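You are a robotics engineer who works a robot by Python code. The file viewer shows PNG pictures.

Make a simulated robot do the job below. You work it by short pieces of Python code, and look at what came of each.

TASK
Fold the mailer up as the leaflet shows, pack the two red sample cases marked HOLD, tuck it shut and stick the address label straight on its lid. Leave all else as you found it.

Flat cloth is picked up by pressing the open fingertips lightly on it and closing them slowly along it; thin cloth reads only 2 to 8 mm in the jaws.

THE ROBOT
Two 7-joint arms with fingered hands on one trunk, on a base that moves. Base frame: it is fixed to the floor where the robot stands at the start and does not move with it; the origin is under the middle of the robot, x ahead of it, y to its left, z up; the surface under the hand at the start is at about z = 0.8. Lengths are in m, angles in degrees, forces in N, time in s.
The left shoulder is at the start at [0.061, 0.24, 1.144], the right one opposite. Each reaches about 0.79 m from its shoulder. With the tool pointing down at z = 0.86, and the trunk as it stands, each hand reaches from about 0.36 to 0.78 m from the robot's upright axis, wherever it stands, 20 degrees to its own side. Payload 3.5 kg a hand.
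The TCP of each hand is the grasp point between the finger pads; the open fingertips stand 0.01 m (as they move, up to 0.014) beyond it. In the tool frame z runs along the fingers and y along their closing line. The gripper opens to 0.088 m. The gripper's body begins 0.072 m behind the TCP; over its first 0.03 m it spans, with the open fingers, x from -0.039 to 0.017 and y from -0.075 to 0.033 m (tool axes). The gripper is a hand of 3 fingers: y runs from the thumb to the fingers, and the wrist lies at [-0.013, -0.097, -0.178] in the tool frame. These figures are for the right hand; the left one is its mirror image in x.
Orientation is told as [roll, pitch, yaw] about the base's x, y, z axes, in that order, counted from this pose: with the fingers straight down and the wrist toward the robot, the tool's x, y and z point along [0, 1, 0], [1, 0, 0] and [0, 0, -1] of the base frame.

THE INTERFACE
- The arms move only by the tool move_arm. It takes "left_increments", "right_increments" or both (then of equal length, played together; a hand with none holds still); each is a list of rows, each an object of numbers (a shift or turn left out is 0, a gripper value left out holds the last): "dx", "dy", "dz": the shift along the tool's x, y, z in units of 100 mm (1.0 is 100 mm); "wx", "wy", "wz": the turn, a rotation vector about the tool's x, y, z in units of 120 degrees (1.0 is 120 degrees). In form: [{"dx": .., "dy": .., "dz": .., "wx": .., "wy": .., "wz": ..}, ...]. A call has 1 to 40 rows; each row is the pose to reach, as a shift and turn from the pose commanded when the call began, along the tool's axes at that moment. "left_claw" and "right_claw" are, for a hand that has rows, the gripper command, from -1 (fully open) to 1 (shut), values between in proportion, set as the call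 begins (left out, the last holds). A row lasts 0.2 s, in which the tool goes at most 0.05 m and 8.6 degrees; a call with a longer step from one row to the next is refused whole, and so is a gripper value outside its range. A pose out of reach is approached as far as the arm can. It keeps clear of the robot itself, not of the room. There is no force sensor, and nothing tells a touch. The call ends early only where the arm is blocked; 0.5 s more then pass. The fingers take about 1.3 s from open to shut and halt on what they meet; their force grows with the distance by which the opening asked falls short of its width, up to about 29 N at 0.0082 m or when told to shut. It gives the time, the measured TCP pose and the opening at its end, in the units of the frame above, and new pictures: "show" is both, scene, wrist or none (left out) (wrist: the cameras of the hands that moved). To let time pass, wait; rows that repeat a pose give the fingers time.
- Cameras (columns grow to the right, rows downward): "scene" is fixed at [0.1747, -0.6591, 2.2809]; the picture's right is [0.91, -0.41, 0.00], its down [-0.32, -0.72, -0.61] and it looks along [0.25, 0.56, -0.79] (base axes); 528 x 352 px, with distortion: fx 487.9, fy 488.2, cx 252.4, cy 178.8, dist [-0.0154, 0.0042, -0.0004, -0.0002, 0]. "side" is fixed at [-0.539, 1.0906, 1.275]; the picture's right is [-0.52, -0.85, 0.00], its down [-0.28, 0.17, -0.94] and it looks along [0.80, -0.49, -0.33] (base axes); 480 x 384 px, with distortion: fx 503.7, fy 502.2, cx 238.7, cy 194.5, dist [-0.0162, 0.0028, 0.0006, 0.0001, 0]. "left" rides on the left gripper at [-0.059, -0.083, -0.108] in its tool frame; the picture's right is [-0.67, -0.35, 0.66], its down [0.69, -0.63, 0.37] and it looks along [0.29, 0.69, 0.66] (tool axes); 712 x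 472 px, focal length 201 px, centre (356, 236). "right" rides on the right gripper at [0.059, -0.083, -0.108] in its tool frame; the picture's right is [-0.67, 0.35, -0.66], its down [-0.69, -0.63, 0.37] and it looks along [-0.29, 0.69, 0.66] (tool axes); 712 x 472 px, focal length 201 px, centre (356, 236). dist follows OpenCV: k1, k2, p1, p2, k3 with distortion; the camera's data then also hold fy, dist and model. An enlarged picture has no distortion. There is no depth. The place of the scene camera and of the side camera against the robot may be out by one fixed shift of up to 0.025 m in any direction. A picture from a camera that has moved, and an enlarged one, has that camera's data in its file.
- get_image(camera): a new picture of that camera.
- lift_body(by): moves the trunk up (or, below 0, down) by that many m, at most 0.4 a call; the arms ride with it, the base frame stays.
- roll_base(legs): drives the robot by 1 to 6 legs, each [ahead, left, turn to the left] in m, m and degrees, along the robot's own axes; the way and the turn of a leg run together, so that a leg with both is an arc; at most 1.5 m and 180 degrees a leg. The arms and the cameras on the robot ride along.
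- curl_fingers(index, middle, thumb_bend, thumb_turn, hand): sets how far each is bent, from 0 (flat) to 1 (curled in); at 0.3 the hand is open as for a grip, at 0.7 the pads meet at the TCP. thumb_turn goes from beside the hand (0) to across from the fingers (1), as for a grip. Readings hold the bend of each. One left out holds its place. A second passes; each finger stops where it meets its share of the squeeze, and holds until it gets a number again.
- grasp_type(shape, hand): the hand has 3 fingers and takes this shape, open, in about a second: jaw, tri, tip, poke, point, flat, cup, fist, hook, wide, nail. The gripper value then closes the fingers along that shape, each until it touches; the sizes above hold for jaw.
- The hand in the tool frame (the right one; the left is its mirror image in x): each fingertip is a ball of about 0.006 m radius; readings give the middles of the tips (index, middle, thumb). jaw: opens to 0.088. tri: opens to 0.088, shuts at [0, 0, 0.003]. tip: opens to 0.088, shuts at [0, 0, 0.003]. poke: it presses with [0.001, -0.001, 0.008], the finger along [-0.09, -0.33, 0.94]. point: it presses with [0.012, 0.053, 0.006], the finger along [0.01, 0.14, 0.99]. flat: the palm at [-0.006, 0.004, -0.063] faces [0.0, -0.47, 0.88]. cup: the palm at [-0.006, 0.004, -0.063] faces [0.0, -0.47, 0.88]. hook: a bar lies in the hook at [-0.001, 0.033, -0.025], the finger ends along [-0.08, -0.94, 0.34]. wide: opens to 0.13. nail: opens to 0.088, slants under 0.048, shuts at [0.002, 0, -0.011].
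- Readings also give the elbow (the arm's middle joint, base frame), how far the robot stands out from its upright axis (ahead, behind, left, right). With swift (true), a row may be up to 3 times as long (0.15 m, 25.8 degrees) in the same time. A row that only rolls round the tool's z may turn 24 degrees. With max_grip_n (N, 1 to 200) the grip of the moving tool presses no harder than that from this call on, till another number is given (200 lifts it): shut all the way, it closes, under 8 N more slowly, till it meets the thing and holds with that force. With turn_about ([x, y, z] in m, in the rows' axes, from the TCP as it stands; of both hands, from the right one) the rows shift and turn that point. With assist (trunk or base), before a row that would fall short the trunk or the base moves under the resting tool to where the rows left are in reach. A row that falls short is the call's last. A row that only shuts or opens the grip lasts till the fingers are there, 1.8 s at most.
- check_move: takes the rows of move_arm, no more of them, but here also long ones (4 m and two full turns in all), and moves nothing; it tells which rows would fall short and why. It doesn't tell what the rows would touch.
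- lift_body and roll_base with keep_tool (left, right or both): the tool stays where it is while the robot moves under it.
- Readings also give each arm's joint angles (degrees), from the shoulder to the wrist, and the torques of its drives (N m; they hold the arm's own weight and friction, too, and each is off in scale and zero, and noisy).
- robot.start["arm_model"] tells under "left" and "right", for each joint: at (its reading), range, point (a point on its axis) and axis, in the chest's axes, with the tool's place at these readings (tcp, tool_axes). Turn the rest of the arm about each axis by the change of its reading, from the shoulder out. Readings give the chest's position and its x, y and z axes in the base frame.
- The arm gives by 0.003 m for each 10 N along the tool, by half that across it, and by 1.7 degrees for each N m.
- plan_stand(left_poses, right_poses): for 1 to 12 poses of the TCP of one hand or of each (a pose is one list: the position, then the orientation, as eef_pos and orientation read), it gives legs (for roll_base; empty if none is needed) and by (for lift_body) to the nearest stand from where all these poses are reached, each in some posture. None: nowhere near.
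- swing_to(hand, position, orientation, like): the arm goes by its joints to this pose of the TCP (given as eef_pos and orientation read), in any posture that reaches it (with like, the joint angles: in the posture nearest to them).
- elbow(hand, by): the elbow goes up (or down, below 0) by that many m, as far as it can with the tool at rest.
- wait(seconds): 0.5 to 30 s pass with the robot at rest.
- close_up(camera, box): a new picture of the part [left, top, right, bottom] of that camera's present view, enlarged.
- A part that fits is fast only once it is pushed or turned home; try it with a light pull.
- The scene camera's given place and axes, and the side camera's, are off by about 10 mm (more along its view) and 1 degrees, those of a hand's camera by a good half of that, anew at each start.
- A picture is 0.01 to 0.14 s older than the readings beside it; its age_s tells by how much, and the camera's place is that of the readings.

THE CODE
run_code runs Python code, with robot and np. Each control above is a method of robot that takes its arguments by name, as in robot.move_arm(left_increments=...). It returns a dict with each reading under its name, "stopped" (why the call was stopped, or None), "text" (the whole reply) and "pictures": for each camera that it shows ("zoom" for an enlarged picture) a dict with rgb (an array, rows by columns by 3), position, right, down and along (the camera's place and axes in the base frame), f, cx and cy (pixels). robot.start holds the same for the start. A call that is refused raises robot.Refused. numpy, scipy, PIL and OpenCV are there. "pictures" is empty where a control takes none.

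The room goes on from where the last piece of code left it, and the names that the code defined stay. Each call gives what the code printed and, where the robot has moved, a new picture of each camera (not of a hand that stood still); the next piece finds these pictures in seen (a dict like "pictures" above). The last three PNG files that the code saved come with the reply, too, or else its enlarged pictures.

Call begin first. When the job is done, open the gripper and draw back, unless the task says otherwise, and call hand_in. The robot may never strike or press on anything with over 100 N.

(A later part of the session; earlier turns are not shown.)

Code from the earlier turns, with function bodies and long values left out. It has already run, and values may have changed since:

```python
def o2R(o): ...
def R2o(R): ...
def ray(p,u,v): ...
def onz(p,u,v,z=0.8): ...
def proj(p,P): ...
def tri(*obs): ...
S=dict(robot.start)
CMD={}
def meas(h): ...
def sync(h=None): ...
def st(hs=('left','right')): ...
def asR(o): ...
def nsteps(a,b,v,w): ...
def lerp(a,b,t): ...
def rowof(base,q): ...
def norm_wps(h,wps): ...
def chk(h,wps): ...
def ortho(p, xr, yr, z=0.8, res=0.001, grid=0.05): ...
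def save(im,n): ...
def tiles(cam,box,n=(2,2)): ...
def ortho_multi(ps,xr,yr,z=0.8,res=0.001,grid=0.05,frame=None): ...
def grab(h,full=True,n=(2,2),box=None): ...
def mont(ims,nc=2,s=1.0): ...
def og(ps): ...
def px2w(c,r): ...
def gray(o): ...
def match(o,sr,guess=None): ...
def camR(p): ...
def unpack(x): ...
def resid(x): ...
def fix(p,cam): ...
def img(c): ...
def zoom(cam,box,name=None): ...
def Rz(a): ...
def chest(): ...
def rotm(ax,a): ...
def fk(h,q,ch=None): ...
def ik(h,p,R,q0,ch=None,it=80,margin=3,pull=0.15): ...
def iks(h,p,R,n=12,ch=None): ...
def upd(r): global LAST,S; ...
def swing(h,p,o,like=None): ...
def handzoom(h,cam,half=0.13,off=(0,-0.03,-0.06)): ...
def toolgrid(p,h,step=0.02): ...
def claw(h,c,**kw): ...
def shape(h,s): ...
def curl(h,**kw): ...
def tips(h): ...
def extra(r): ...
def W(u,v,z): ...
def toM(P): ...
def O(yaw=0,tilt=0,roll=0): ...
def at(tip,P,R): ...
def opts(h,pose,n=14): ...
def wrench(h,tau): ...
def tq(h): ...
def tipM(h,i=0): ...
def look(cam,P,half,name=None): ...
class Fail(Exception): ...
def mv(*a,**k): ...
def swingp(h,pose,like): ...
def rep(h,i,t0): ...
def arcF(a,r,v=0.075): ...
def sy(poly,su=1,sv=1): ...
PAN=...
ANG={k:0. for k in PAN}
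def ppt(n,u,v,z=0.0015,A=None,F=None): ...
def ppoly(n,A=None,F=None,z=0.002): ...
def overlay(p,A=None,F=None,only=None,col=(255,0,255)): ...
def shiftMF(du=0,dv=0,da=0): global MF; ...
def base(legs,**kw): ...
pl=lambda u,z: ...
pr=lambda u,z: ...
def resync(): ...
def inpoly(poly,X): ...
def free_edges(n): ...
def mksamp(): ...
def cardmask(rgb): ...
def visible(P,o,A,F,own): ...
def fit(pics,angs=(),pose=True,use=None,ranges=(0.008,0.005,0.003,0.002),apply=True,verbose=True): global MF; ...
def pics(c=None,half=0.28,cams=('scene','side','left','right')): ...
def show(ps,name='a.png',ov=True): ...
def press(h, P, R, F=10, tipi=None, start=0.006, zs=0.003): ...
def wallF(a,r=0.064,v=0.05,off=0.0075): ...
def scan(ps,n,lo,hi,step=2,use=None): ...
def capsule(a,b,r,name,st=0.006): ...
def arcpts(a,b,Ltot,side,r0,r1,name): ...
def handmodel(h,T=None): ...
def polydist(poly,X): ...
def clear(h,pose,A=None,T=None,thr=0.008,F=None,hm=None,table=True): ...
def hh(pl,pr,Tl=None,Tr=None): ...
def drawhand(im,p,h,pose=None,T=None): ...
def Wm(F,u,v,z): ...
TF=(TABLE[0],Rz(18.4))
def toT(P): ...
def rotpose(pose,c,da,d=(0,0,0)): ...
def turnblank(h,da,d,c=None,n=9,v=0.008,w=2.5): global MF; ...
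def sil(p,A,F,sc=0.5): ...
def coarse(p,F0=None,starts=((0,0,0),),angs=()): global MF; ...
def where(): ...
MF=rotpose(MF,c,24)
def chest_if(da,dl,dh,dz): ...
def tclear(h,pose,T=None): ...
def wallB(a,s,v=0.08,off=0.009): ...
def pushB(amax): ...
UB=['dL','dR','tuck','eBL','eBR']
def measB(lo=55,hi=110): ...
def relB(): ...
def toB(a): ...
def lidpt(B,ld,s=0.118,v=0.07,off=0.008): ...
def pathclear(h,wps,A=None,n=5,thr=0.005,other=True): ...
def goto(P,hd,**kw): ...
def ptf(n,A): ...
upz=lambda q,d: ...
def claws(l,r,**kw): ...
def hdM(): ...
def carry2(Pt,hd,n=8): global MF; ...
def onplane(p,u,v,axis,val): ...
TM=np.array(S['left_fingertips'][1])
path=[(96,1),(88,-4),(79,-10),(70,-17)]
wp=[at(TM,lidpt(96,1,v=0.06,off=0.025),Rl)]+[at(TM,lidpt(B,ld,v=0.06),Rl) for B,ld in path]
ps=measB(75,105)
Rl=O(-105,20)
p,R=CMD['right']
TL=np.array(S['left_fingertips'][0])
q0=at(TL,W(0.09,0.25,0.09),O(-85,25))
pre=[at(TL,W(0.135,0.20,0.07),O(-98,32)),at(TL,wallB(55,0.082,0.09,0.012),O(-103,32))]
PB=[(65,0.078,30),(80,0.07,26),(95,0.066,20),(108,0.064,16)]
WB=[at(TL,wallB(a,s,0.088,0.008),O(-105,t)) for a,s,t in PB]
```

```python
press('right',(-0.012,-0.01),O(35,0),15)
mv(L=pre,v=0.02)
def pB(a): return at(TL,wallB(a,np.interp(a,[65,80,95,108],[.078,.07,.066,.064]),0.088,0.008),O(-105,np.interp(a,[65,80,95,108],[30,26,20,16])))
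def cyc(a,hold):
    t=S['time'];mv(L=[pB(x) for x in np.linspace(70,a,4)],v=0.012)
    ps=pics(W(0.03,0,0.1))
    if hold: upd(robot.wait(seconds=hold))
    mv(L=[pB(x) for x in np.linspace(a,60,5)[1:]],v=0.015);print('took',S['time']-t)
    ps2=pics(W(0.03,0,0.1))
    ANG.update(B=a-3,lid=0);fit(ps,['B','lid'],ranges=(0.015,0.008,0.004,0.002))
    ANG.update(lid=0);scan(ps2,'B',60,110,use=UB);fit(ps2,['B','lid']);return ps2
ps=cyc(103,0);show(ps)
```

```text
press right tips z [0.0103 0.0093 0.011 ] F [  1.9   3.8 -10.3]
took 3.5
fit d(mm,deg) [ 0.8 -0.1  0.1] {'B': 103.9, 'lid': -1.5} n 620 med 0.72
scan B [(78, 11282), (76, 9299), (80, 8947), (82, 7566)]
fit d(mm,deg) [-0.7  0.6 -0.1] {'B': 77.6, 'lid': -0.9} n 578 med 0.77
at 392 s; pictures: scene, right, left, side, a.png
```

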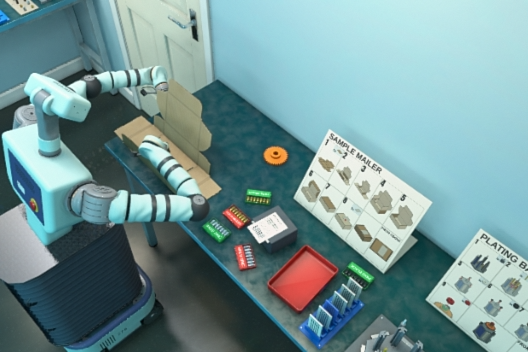

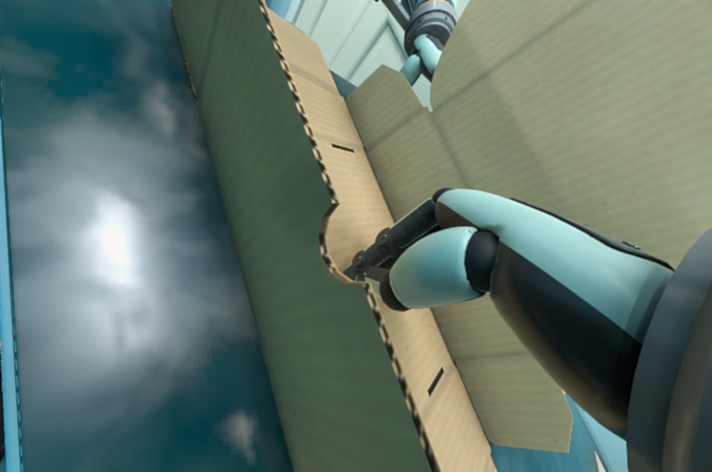

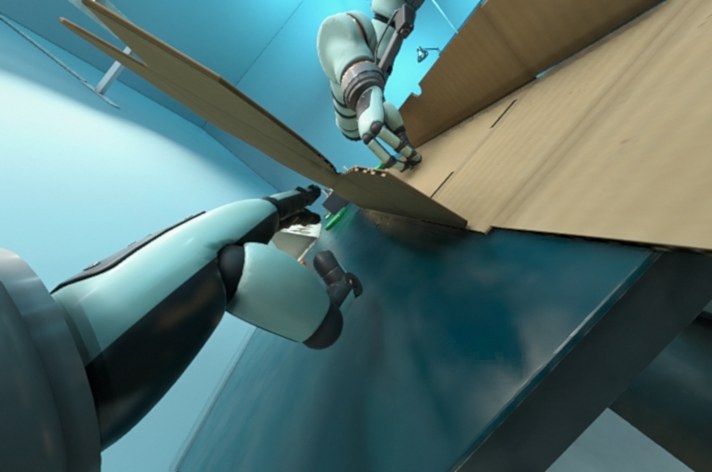

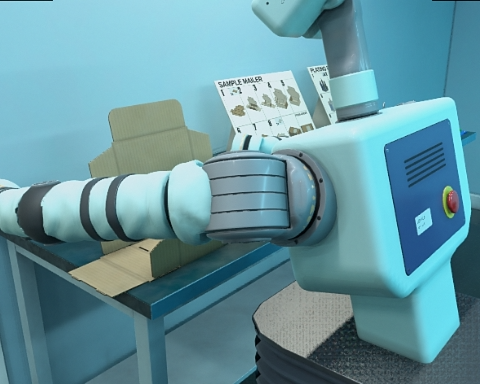

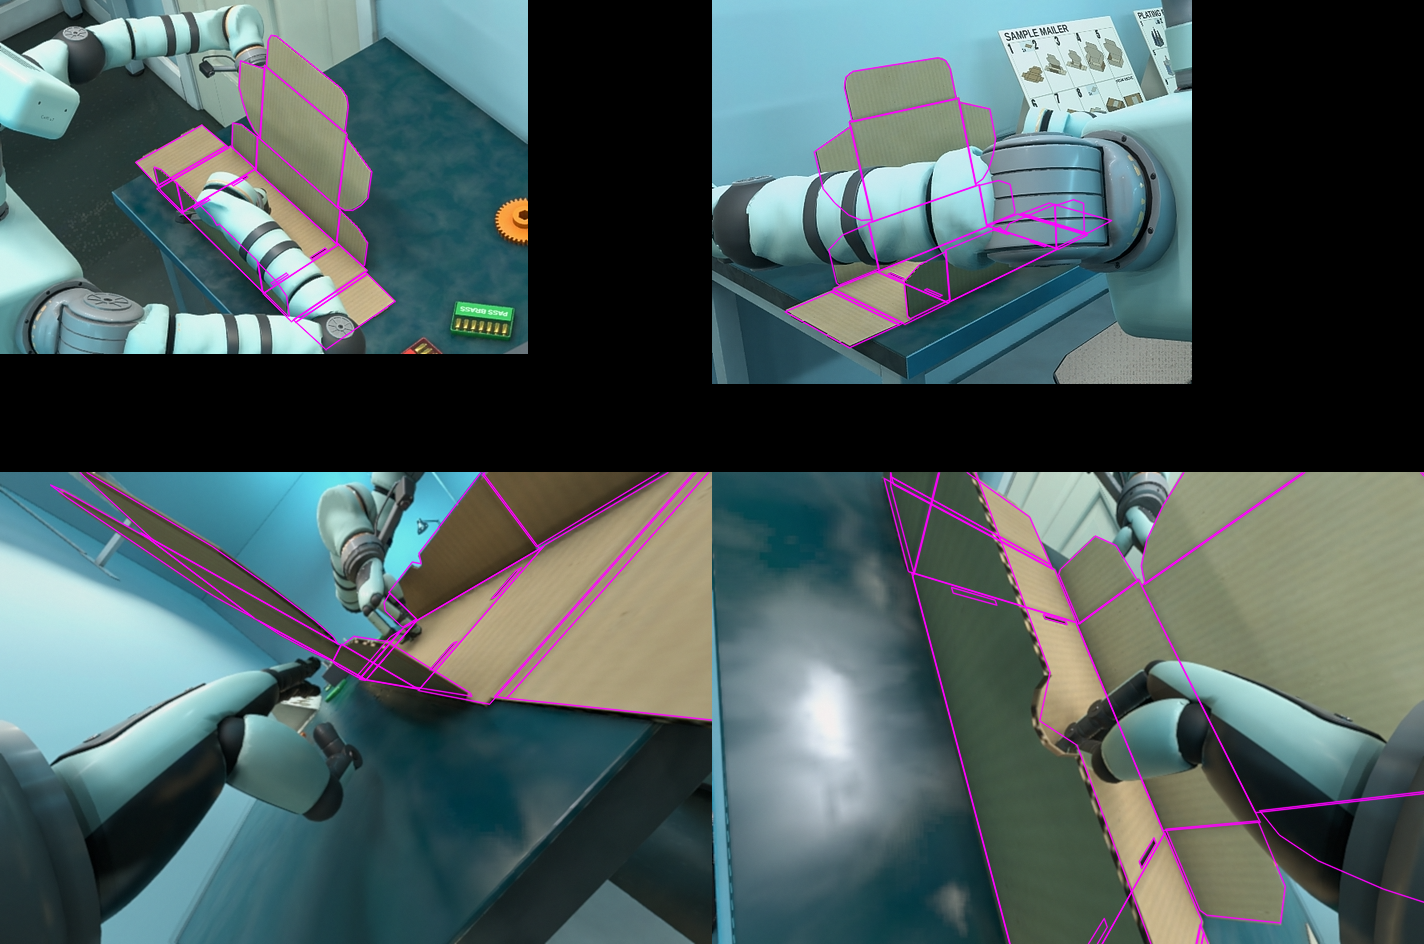

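```python
ps=cyc(103,15)
```

```text
took 19.100000000000023
fit d(mm,deg) [ 1.  -0.4  0.1] {'B': 104.2, 'lid': -1.1} n 606 med 0.82
scan B [(78, 11128), (80, 10427), (82, 8277), (76, 7197)]
fit d(mm,deg) [-1.1  0.6 -0. ] {'B': 77.7, 'lid': 0.8} n 595 med 0.77
at 411 s; pictures: scene, left, side, 664_zoom.png, 670_zoom.png, 672_zoom.png
```

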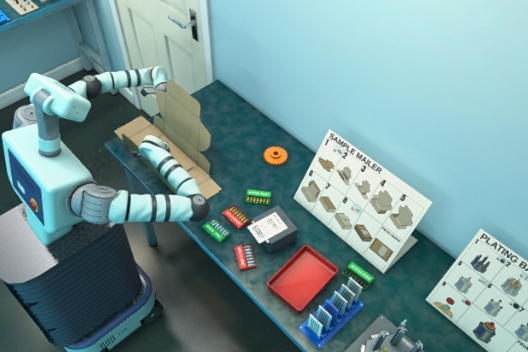

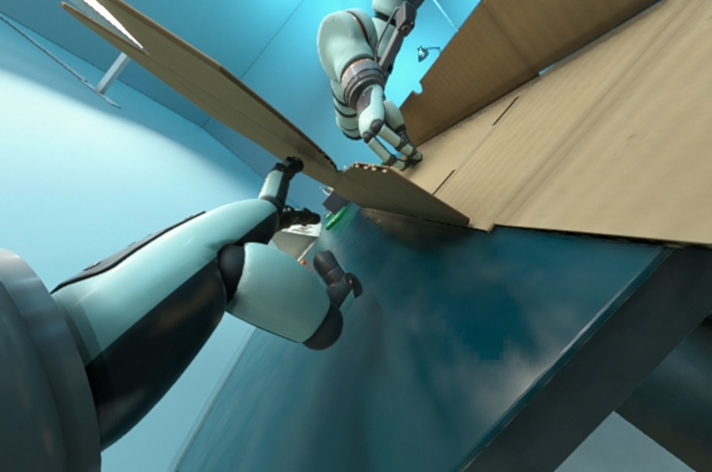

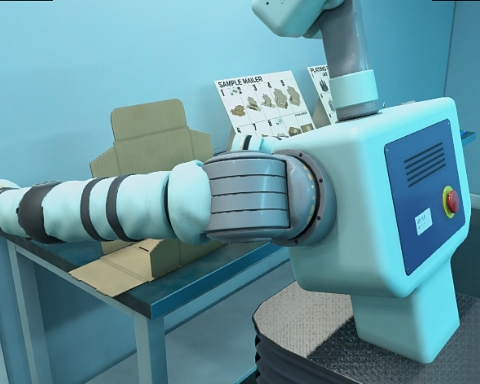

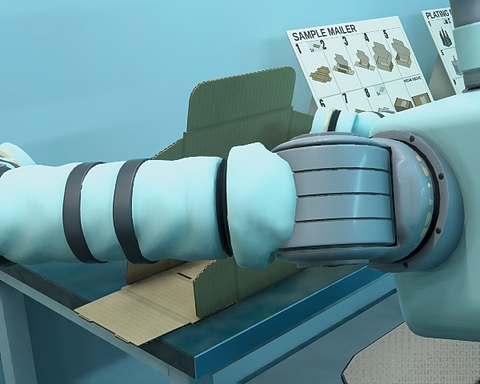

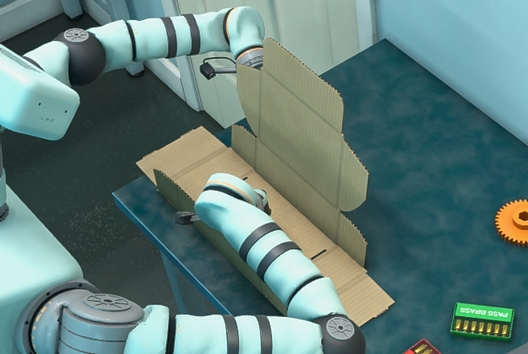

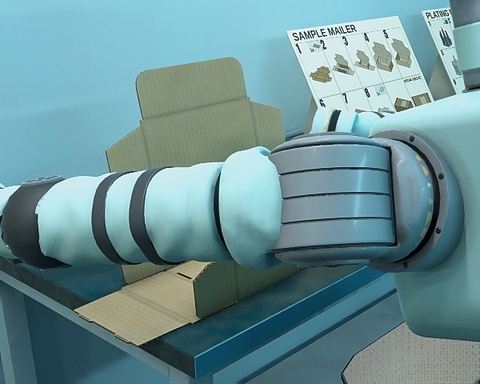

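```python
print(S['left_fingertips'])
mv(L=at(TL,W(0.15,0.22,0.09),O(-100,22)),v=0.02)
shape('left','wide');claw('left',-1);TL=np.array(S['left_fingertips'][0]);print(S['left_fingertips'])
def pB(a): return at(TL,wallB(a,np.interp(a,[65,80,95,108],[.075,.068,.065,.064]),0.088,0.008),O(-107,np.interp(a,[65,80,95,108,125],[22,21,18,14,10])))
pre=[at(TL,W(0.13,0.16,0.075),O(-104,22)),pB(66)]
pathclear('left',pre)
for a in (78,90,105,120): print(a,clear('left',pB(a),{**ANG,'B':a},table=False),tclear('left',pB(a)),[c for c in clear('right',meas('right'),{**ANG,'B':a},table=False) if 'base' not in c])
chk('left',pre+[pB(105)])
```

```text
[[-0.0206, 0.0917, -0.0459], [0.0084, 0.0802, -0.0074], [-0.0066, -0.001, -0.0345]]
MSG: left hand out of reach, approached as far as the arm can: row 7 (row 7: the arm is stretched; short by 0.01 m and 1.0 degrees)
FAR from target left [ 0.0048 -0.0257 -0.0029]
Traceback (most recent call last):
  File "code71", line 3, in <module>
    mv(L=at(TL,W(0.15,0.22,0.09),O(-100,22)),v=0.02)
    ~~^^^^^^^^^^^^^^^^^^^^^^^^^^^^^^^^^^^^^^^^^^^^^^
  File "code21", line 5, in mv
    if not _mv(*a,**k): raise Fail('move failed')
                        ^^^^^^^^^^^^^^^^^^^^^^^^^
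Fail: move failed
at 413 s; pictures: scene, left, side
```

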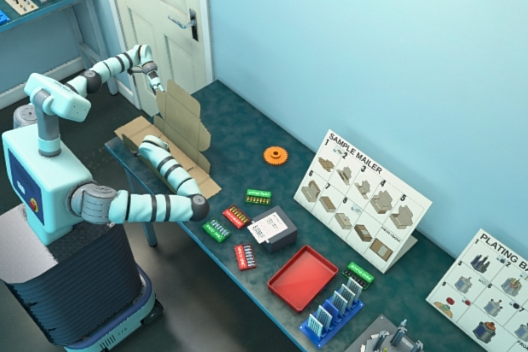

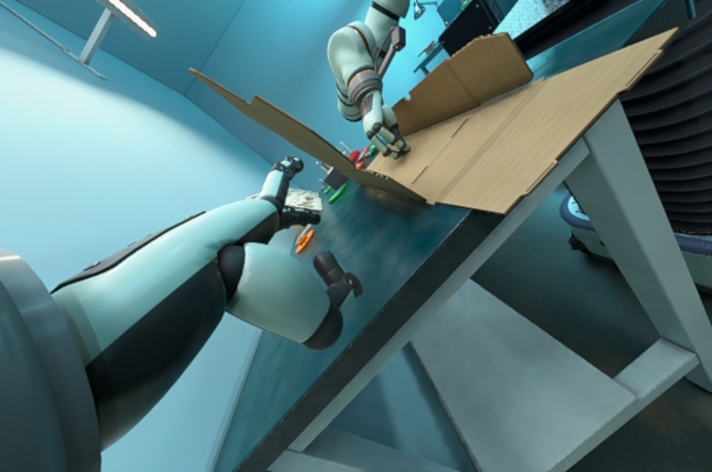

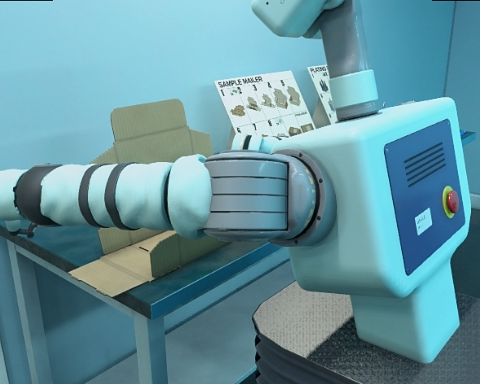

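```python
print(toM(tips('left')))
shape('left','wide');claw('left',-1);TL=np.array(S['left_fingertips'][0]);print(S['left_fingertips'])
def pB(a): return at(TL,wallB(a,np.interp(a,[65,80,95,108],[.075,.068,.065,.064]),0.088,0.008),O(-107,np.interp(a,[65,80,95,108,125],[22,21,18,14,10])))
pre=[at(TL,W(0.125,0.14,0.075),O(-104,22)),pB(66)]
pathclear('left',pre)
for a in (78,90,105,120): print(a,clear('left',pB(a),{**ANG,'B':a},table=False),tclear('left',pB(a)),[c for c in clear('right',meas('right'),{**ANG,'B':a},table=False) if 'base' not in c])
chk('left',pre+[pB(105)])
```

```text
[[0.1332 0.1949 0.126 ]
 [0.1609 0.1847 0.0862]
 [0.1624 0.2713 0.0786]]
[[-0.0051, 0.0709, -0.0122], [0.0093, 0.0723, -0.0107], [0.0003, -0.071, -0.0137]]
 seg 0 [] (163, 'indextip', 'index')
 seg 1 [] (116, 'indextip', 'middle')
78 ['index-B -1', 'indextip-B 0', 'index-lid -2', 'indextip-lid 1', 'palm-dL 5', 'index-dL -1'] ('thumbtip', 12) []
90 ['index-B -0', 'indextip-B 0', 'index-lid -0', 'indextip-lid 2', 'index-dL 3'] ('thumbtip', 17) []
105 ['index-B 1', 'indextip-B -0', 'index-lid 1', 'indextip-lid 4', 'index-dL 7'] ('thumbtip', 25) []
120 ['index-B 2', 'indextip-B -0', 'index-lid 3', 'indextip-lid 4'] ('thumbtip', 29) ['wrist-lid 2', 'flange-lid 0', 'palm-lid -1', 'middle-lid 3', 'wrist-tuck 2']
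every row is in reach
left fingertips at the last pose, as now bent (base frame): [[0.414, 0.752, 0.865], [0.428, 0.751, 0.864], [0.415, 0.889, 0.83]]
at 415 s; pictures: scene, left, side
```

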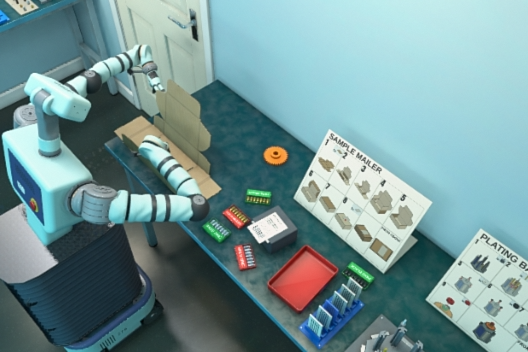

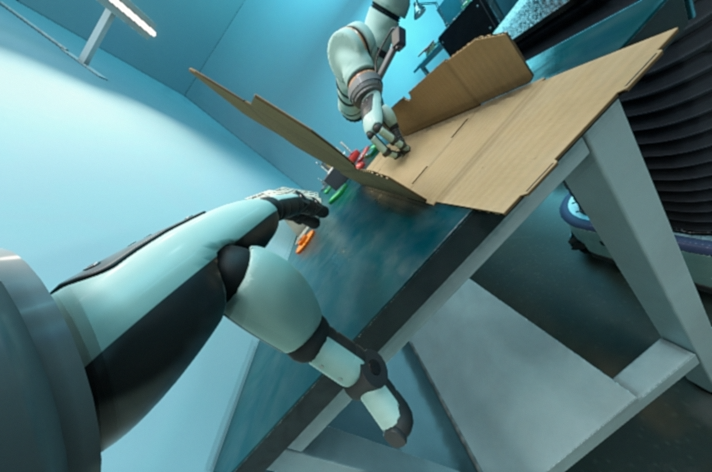

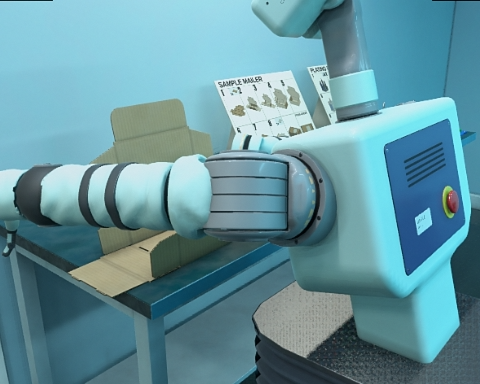

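```python
mv(L=pre,v=0.02)
def cyc(a,hold,lo=68):
    t=S['time'];mv(L=[pB(x) for x in np.linspace(75,a,4)],v=0.008)
    if hold: upd(robot.wait(seconds=hold))
    ps=pics(W(0.03,0,0.1));print(tipM('left'))
    mv(L=[pB(x) for x in np.linspace(a,lo,5)[1:]],v=0.004,w=2);print('took',S['time']-t)
    ps2=pics(W(0.03,0,0.1))
    ANG.update(B=a-3,lid=0);fit(ps,['B','lid'],ranges=(0.015,0.008,0.004,0.002))
    ANG.update(lid=0);scan(ps2,'B',66,110,use=UB);fit(ps2,['B','lid']);return ps2
ps=cyc(107,12);show(ps)
```

```text
[0.0602 0.0873 0.064 ]
took 16.899999999999977
fit d(mm,deg) [ 0.9 -0.7  0.1] {'B': 108.0, 'lid': 0.1} n 588 med 0.75
scan B [(80, 12141), (78, 10053), (82, 9174), (84, 8160)]
fit d(mm,deg) [-0.8  0.5 -0.1] {'B': 78.9, 'lid': -0.0} n 626 med 0.74
at 434 s; pictures: scene, left, side, a.png
```

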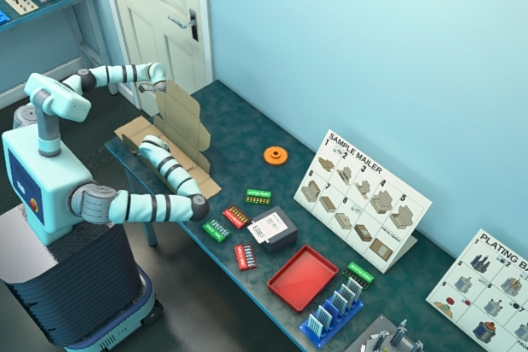

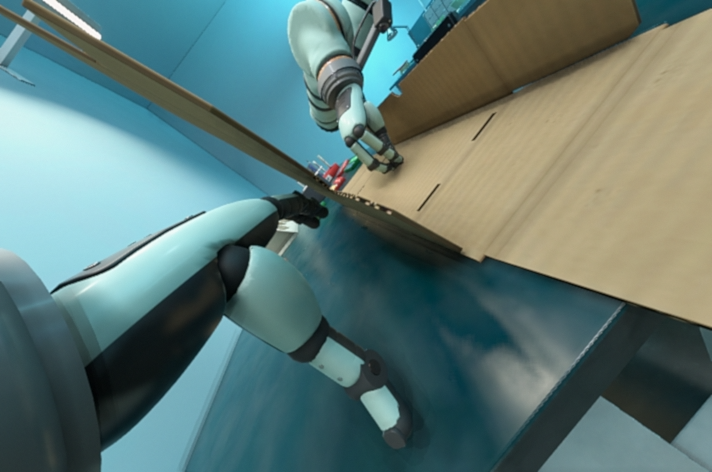

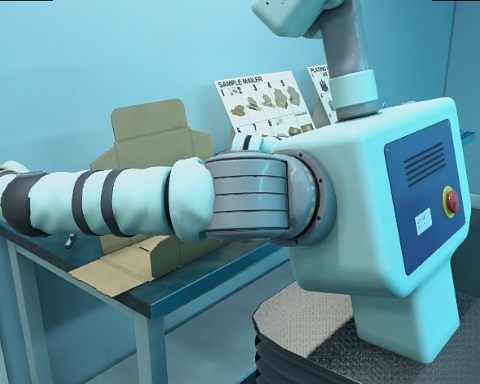

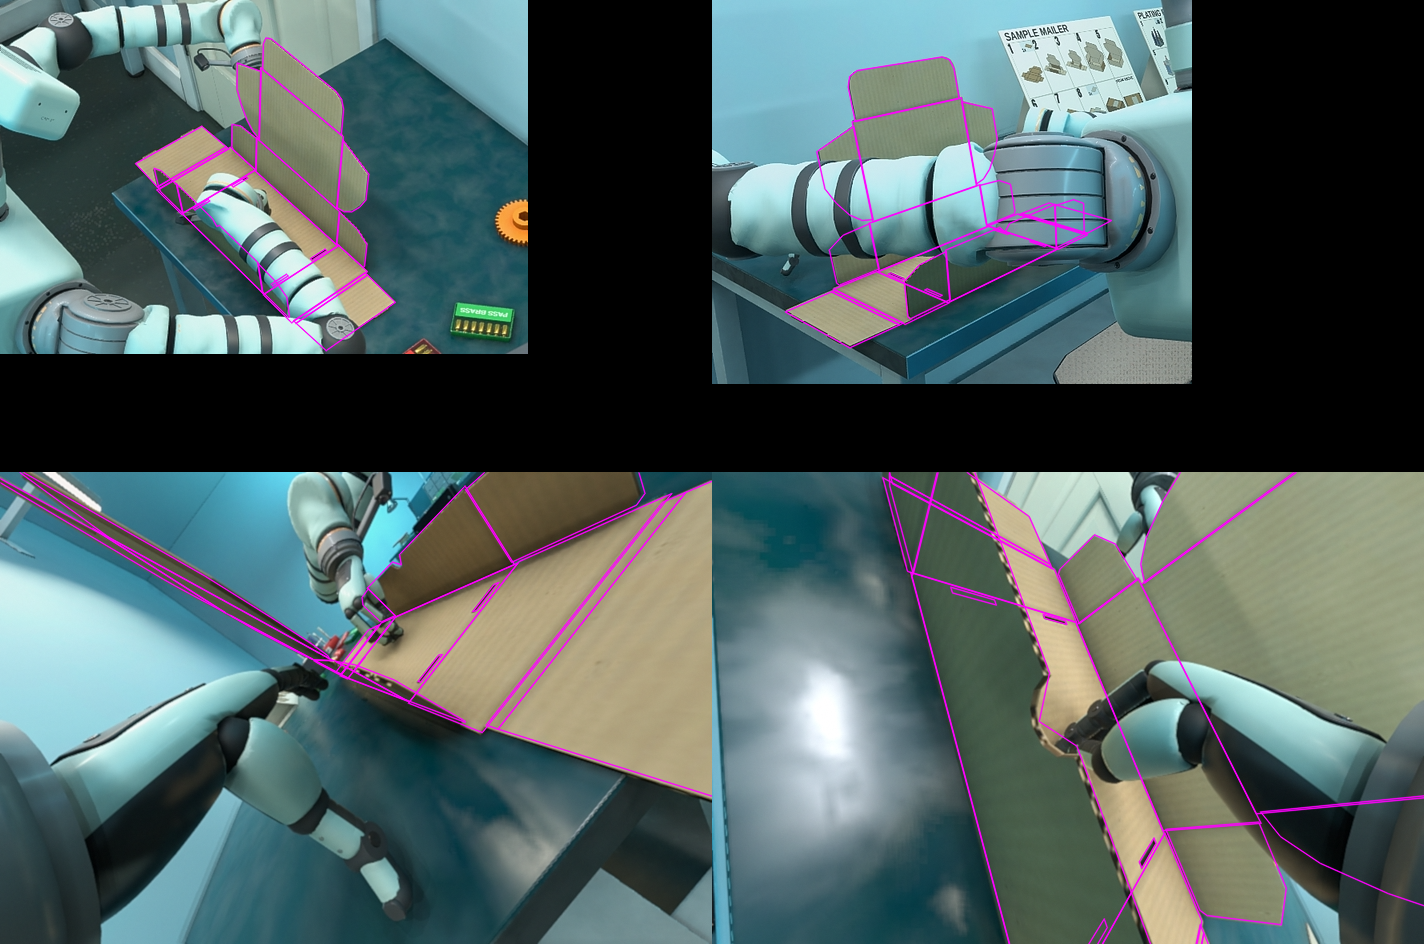

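```python
ps=cyc(116,0,74)
if ANG['B']<87: ps=cyc(122,0,76)
show(ps)
```

```text
[0.0531 0.0869 0.061 ]
took 5.400000000000034
fit d(mm,deg) [ 0.9 -0.2  0.2] {'B': 115.5, 'lid': 0.0} n 608 med 0.77
scan B [(82, 12406), (84, 9667), (80, 9152), (86, 8589)]
fit d(mm,deg) [-0.9  0.2 -0.2] {'B': 81.5, 'lid': -0.5} n 645 med 0.76
[0.0462 0.0868 0.0596]
took 5.7999999999999545
fit d(mm,deg) [ 0.8 -0.2  0.1] {'B': 120.6, 'lid': -2.2} n 599 med 0.67
scan B [(84, 11980), (86, 10834), (88, 8583), (90, 7703)]
fit d(mm,deg) [-0.5 -0.1 -0. ] {'B': 85.3, 'lid': -1.6} n 631 med 0.75
at 445 s; pictures: scene, left, side, a.png
```

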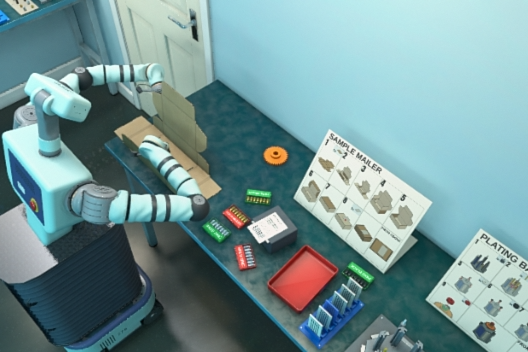

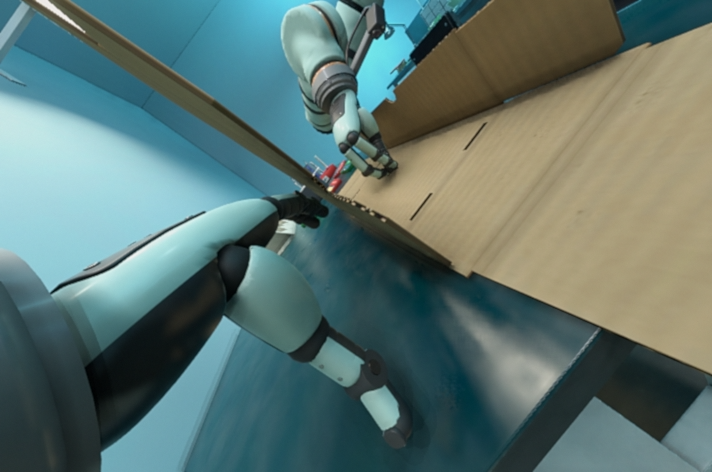

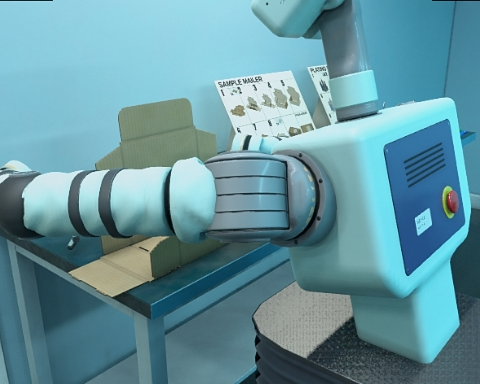

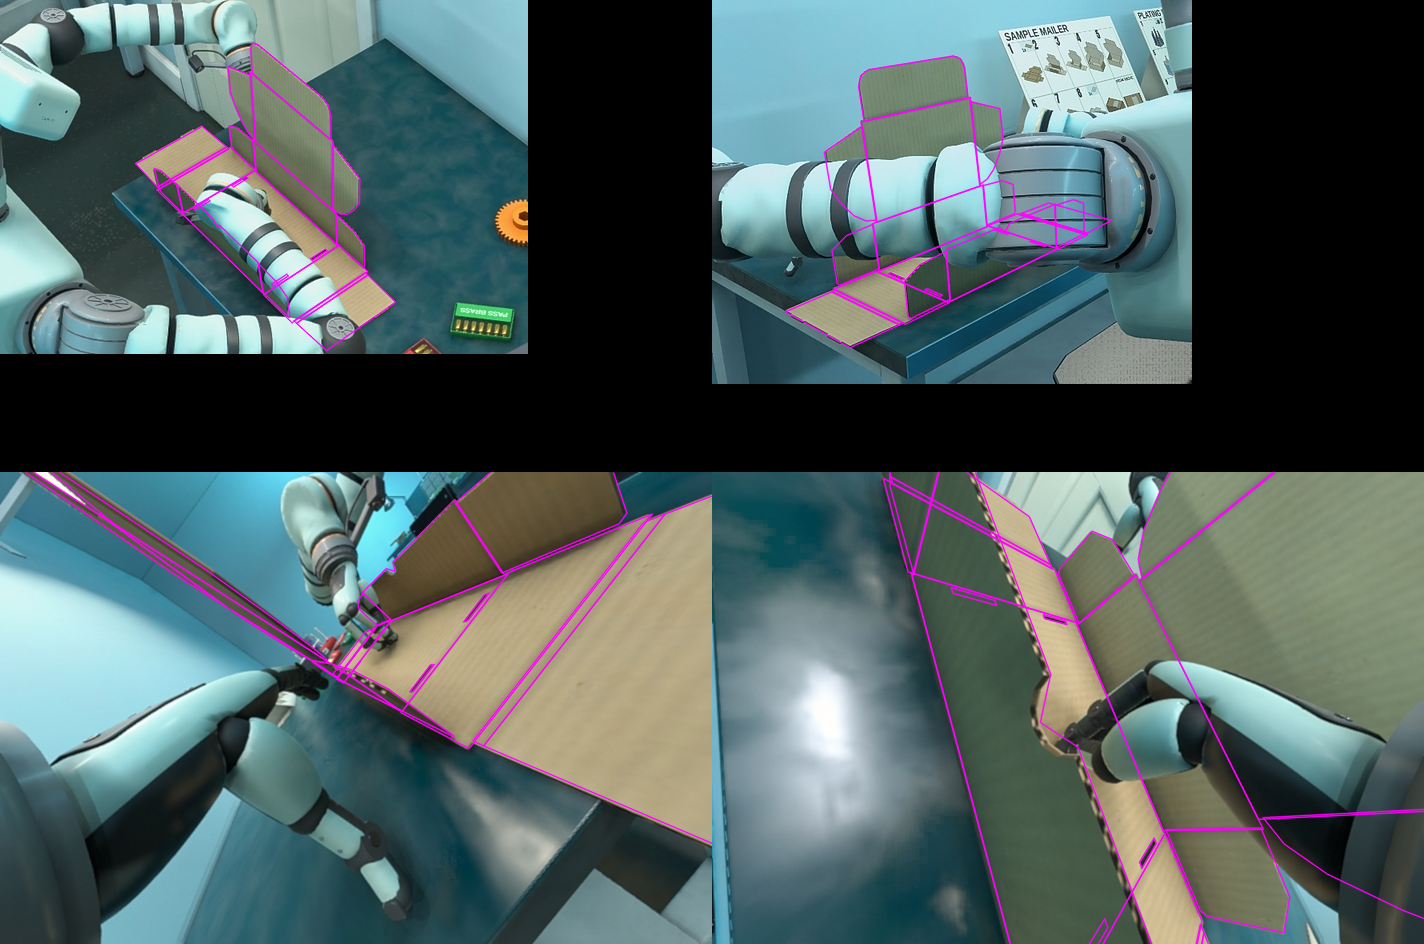

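```python
ps=cyc(127,0,80)
show(ps)
```

```text
[0.0436 0.0862 0.057 ]
took 6.100000000000023
fit d(mm,deg) [ 0.3 -0.   0.2] {'B': 123.8, 'lid': -6.5} n 589 med 0.72
scan B [(90, 11507), (92, 8533), (88, 8503), (96, 7146)]
fit d(mm,deg) [-0.4 -0.1  0. ] {'B': 90.1, 'lid': -1.3} n 609 med 0.76
at 451 s; pictures: scene, left, side, a.png
```

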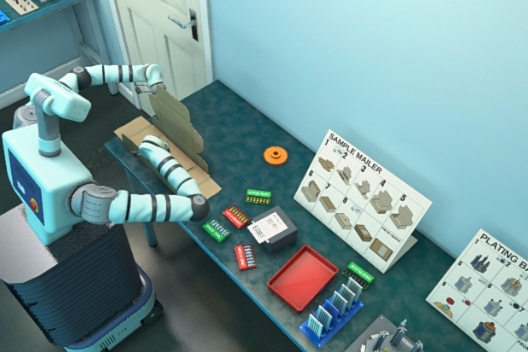

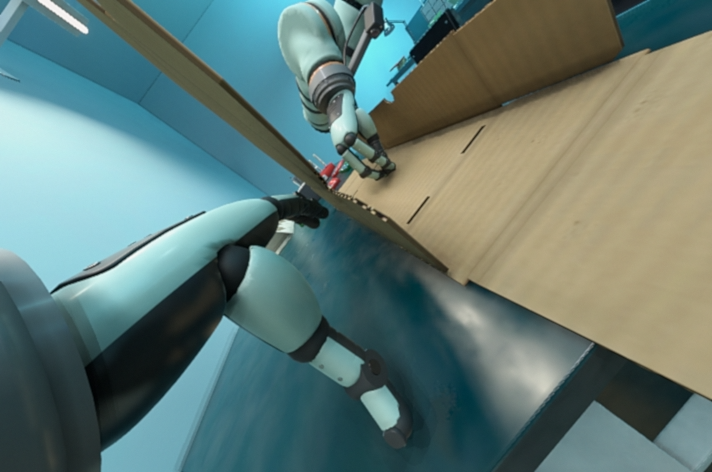

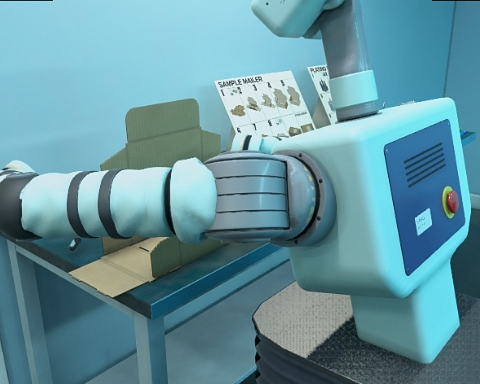

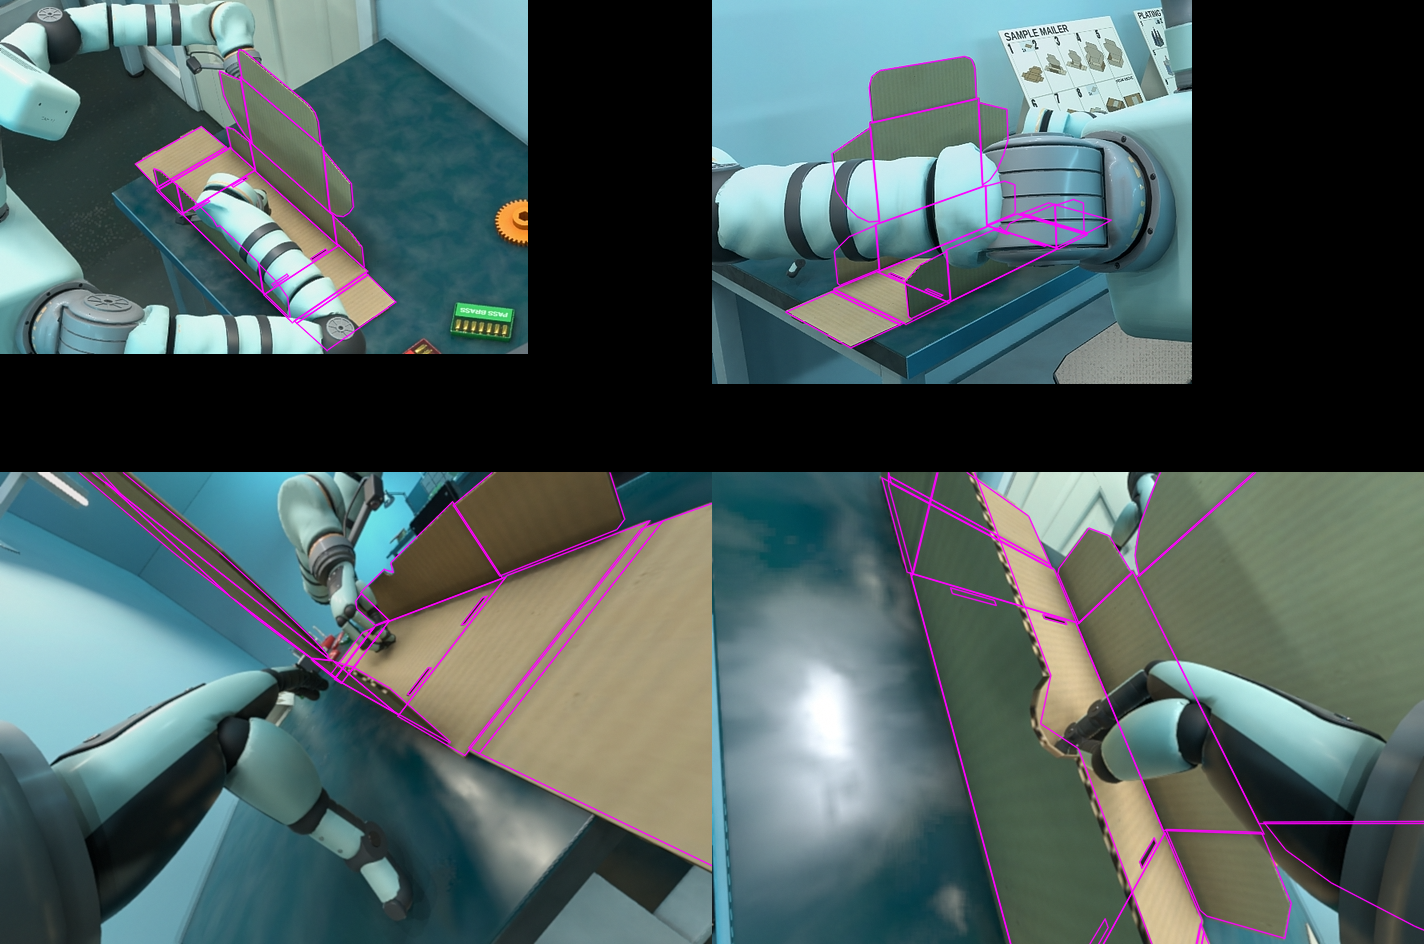

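```python
mv(L=at(TL,W(0.11,0.20,0.075),O(-100,18)),v=0.02)
shape('left','point');TL=np.array(S['left_fingertips'][0]);print(S['left_fingertips'])
def minclear(h,pose,A,hm,skip=(),tipn=3,panels=None):
    P,r,nm=hm;Pw=P@pose[1].T+pose[0];Pm=(Pw-MF[0])@MF[1];nm=np.array(nm)
    ii=np.where((nm=='index')|(nm=='indextip'))[0][-tipn:];best=(1,'')
    for n in (panels or PAN):
        R,t=ptf(n,A);d=polydist(PAN[n][3],(Pm-t)@R)-r
        if n in skip: d[ii]=1
        i=d.argmin()
        if d[i]<best[0]: best=(d[i],nm[i]+'-'+n)
    return best
def earpt(n,a,r=0.055,z=0.014,off=0.0078):
    su=1 if n[1]=='B' else -1;sv=1 if n[2]=='L' else -1;a=np.radians(a)
    return W(su*(0.0745-r*np.sin(a)+off*np.cos(a)),sv*(0.1115+r*np.cos(a)+off*np.sin(a)),z)
def search(h,T,P,A,skip,yaws,tilts,rolls,pref,cap=0.006,other=True,w=(0.03,0.05,0.05)):
    hm=handmodel(h);res=[]
    for y in yaws:
        for t in tilts:
            for r in rolls:
                q=at(T,P,O(y,t,r));c,nm=minclear(h,q,A,hm,skip)
                res.append((min(c,cap)*1000-w[0]*abs(y-pref[0])-w[1]*abs(t-pref[1])-w[2]*abs(r-pref[2]),(y,t,r),round(c*1000,1),nm,q))
    res.sort(key=lambda x:-x[0]);q0=S[h+'_joint angles']
    for s,o,c,nm,q in res[:40]:
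        qq,e,m,pts=ik(h,q[0],q[1],q0,it=50)
        d=(hh(q,meas('right')) if h=='left' else hh(meas('left'),q))[0] if other else 99
        if e<0.002 and 15<qq[3]<138 and d>12 and tclear(h,q)[1]>3: return o,c,nm,np.round(qq),d
    return None
pref=(-95,5,0)
for a in (0,30,60,90,115,135):
    r=search('left',TL,earpt('eBL',a),{**ANG,'eBL':a},('eBL','oL','base'),range(-110,-39,10),(-10,0,10),(-20,-10,0,10,20),pref);print(a,r)
    if r: pref=r[0]
```

```text
[[-0.0126, 0.0536, -0.0008], [0.0079, -0.0059, -0.0462], [-0.0155, 0.0274, -0.0229]]
0 ((-100, 10, -20), np.float64(6.5), 'index-eBL', array([ 91.,  46., -85.,  43., -70., 112.,  58.]), 162)
30 ((-90, 10, -20), np.float64(6.0), 'index-eBL', array([ 84.,  61., -78.,  70., -62.,  89.,  82.]), 149)
60 ((-60, 10, -20), np.float64(6.0), 'index-eBL', array([ 82.,  80., -84., 107., -50.,  39., 124.]), 128)
90 ((-40, 10, -20), np.float64(5.1), 'index-eBL', array([ 111.,   79., -123.,  126.,   -0.,   -5.,  115.]), 101)
115 ((-40, 10, -20), np.float64(2.5), 'index-eBL', array([ 111.,   76., -120.,  126.,    7.,   -9.,  113.]), 79)
135 ((-110, 10, 20), np.float64(4.1), 'index-eBL', array([ 82.,  65., -74.,  99., -65.,  49.,  81.]), 61)
at 454 s; pictures: scene, left, side
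```

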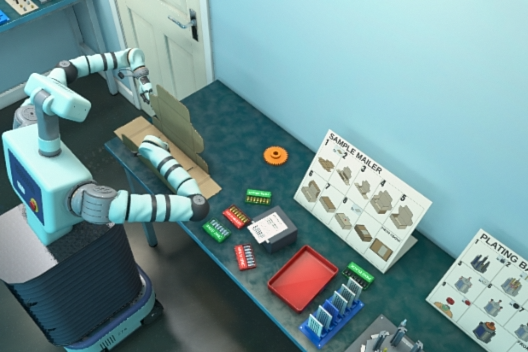

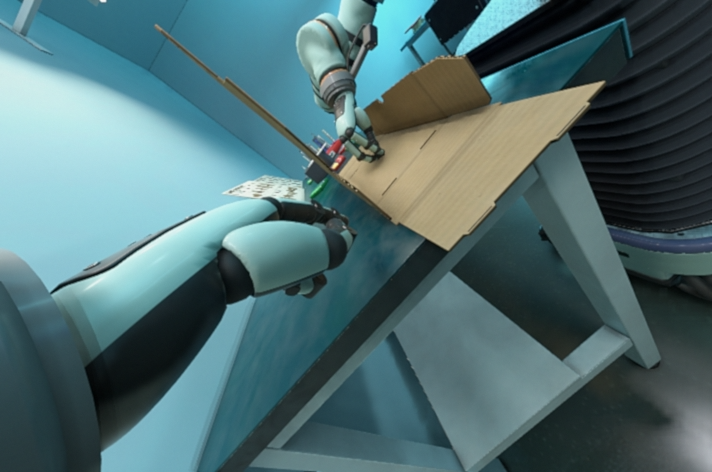

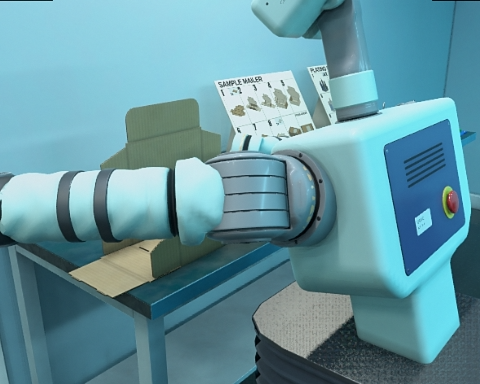

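```python
def oEB(a,s=1): return O(s*np.interp(a,[0,45,90,140],[-100,-92,-80,-72]),10,s*np.interp(a,[0,45,90,140],[-18,-12,-3,4]))
def qEB(a,**k): return at(TL,earpt('eBL',a,**k),oEB(a))
for a in (0,20,45,70,90,115,135):
    print(a,[c for c in clear('left',qEB(a),{**ANG,'eBL':a},table=False)],tclear('left',qEB(a)),hh(qEB(a),meas('right')))
pre=[at(TL,W(0.10,0.175,0.045),oEB(0)),qEB(-8)]
pathclear('left',pre);chk('left',pre+[qEB(a) for a in (20,45,70,90,115,135)])
```

```text
0 ['index-eBL 1', 'indextip-eBL 0', 'indextip-oL 7'] ('indextip', 8) (162, 'index', 'index')
20 ['index-eBL 1', 'indextip-eBL 0', 'indextip-oL 5'] ('indextip', 8) (154, 'index', 'index')
45 ['index-eBL 0', 'indextip-eBL 1', 'indextip-oL 5'] ('indextip', 8) (138, 'index', 'index')
70 ['index-eBL -1', 'indextip-eBL 0', 'indextip-oL 5'] ('indextip', 8) (117, 'index', 'index')
90 ['indextip-base 6', 'index-eBL -1', 'indextip-eBL 0', 'indextip-oL 5'] ('indextip', 8) (99, 'index', 'index')
115 ['indextip-base 5', 'index-eBL -1', 'indextip-eBL 0'] ('indextip', 8) (75, 'index', 'index')
135 ['indextip-base 5', 'index-eBL -2', 'indextip-eBL -0'] ('indextip', 8) (60, 'index', 'index')
 seg 0 [] (175, 'index', 'index')
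 seg 1 [] (164, 'index', 'index')
every row is in reach
left fingertips at the last pose, as now bent (base frame): [[0.384, 0.731, 0.814], [0.359, 0.795, 0.848], [0.362, 0.752, 0.829]]
at 454 s; pictures: scene, side
```

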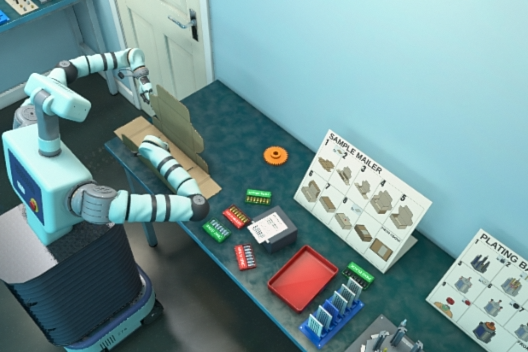

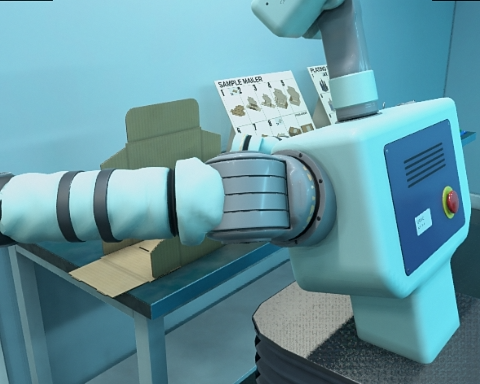

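```python
mv(L=pre[0],v=0.02);sync('left');mv(L=pre[1],v=0.012)
mv(L=[qEB(a) for a in np.arange(0,91,10)],v=0.01)
ANG['eBL']=88;ps=pics(W(0.03,0.08,0.05),0.16);fit(ps,['eBL','B']);show(ps,'a.png')
mv(L=[qEB(a) for a in (100,110,118,126)],v=0.008)
ANG['eBL']=124;ps=pics(W(0.03,0.08,0.05),0.16);fit(ps,['eBL','B'])
mv(L=[qEB(a) for a in np.arange(118,49,-8.5)],v=0.008)
ps=pics(W(0.03,0.08,0.05),0.16);scan(ps,'eBL',50,110);fit(ps,['eBL','B']);show(ps,'b.png')
```

```text
fit d(mm,deg) [-0.2 -0.1 -0.2] {'eBL': 86.9, 'B': 88.2} n 488 med 0.45
fit d(mm,deg) [0.2 0.  0. ] {'eBL': 124.6, 'B': 86.0} n 490 med 0.55
scan eBL [(82, 2813), (80, 2696), (78, 2491), (84, 2405)]
fit d(mm,deg) [-0.7  0.1 -0. ] {'eBL': 81.5, 'B': 85.8} n 518 med 0.47
at 466 s; pictures: scene, left, side, a.png, b.png
```

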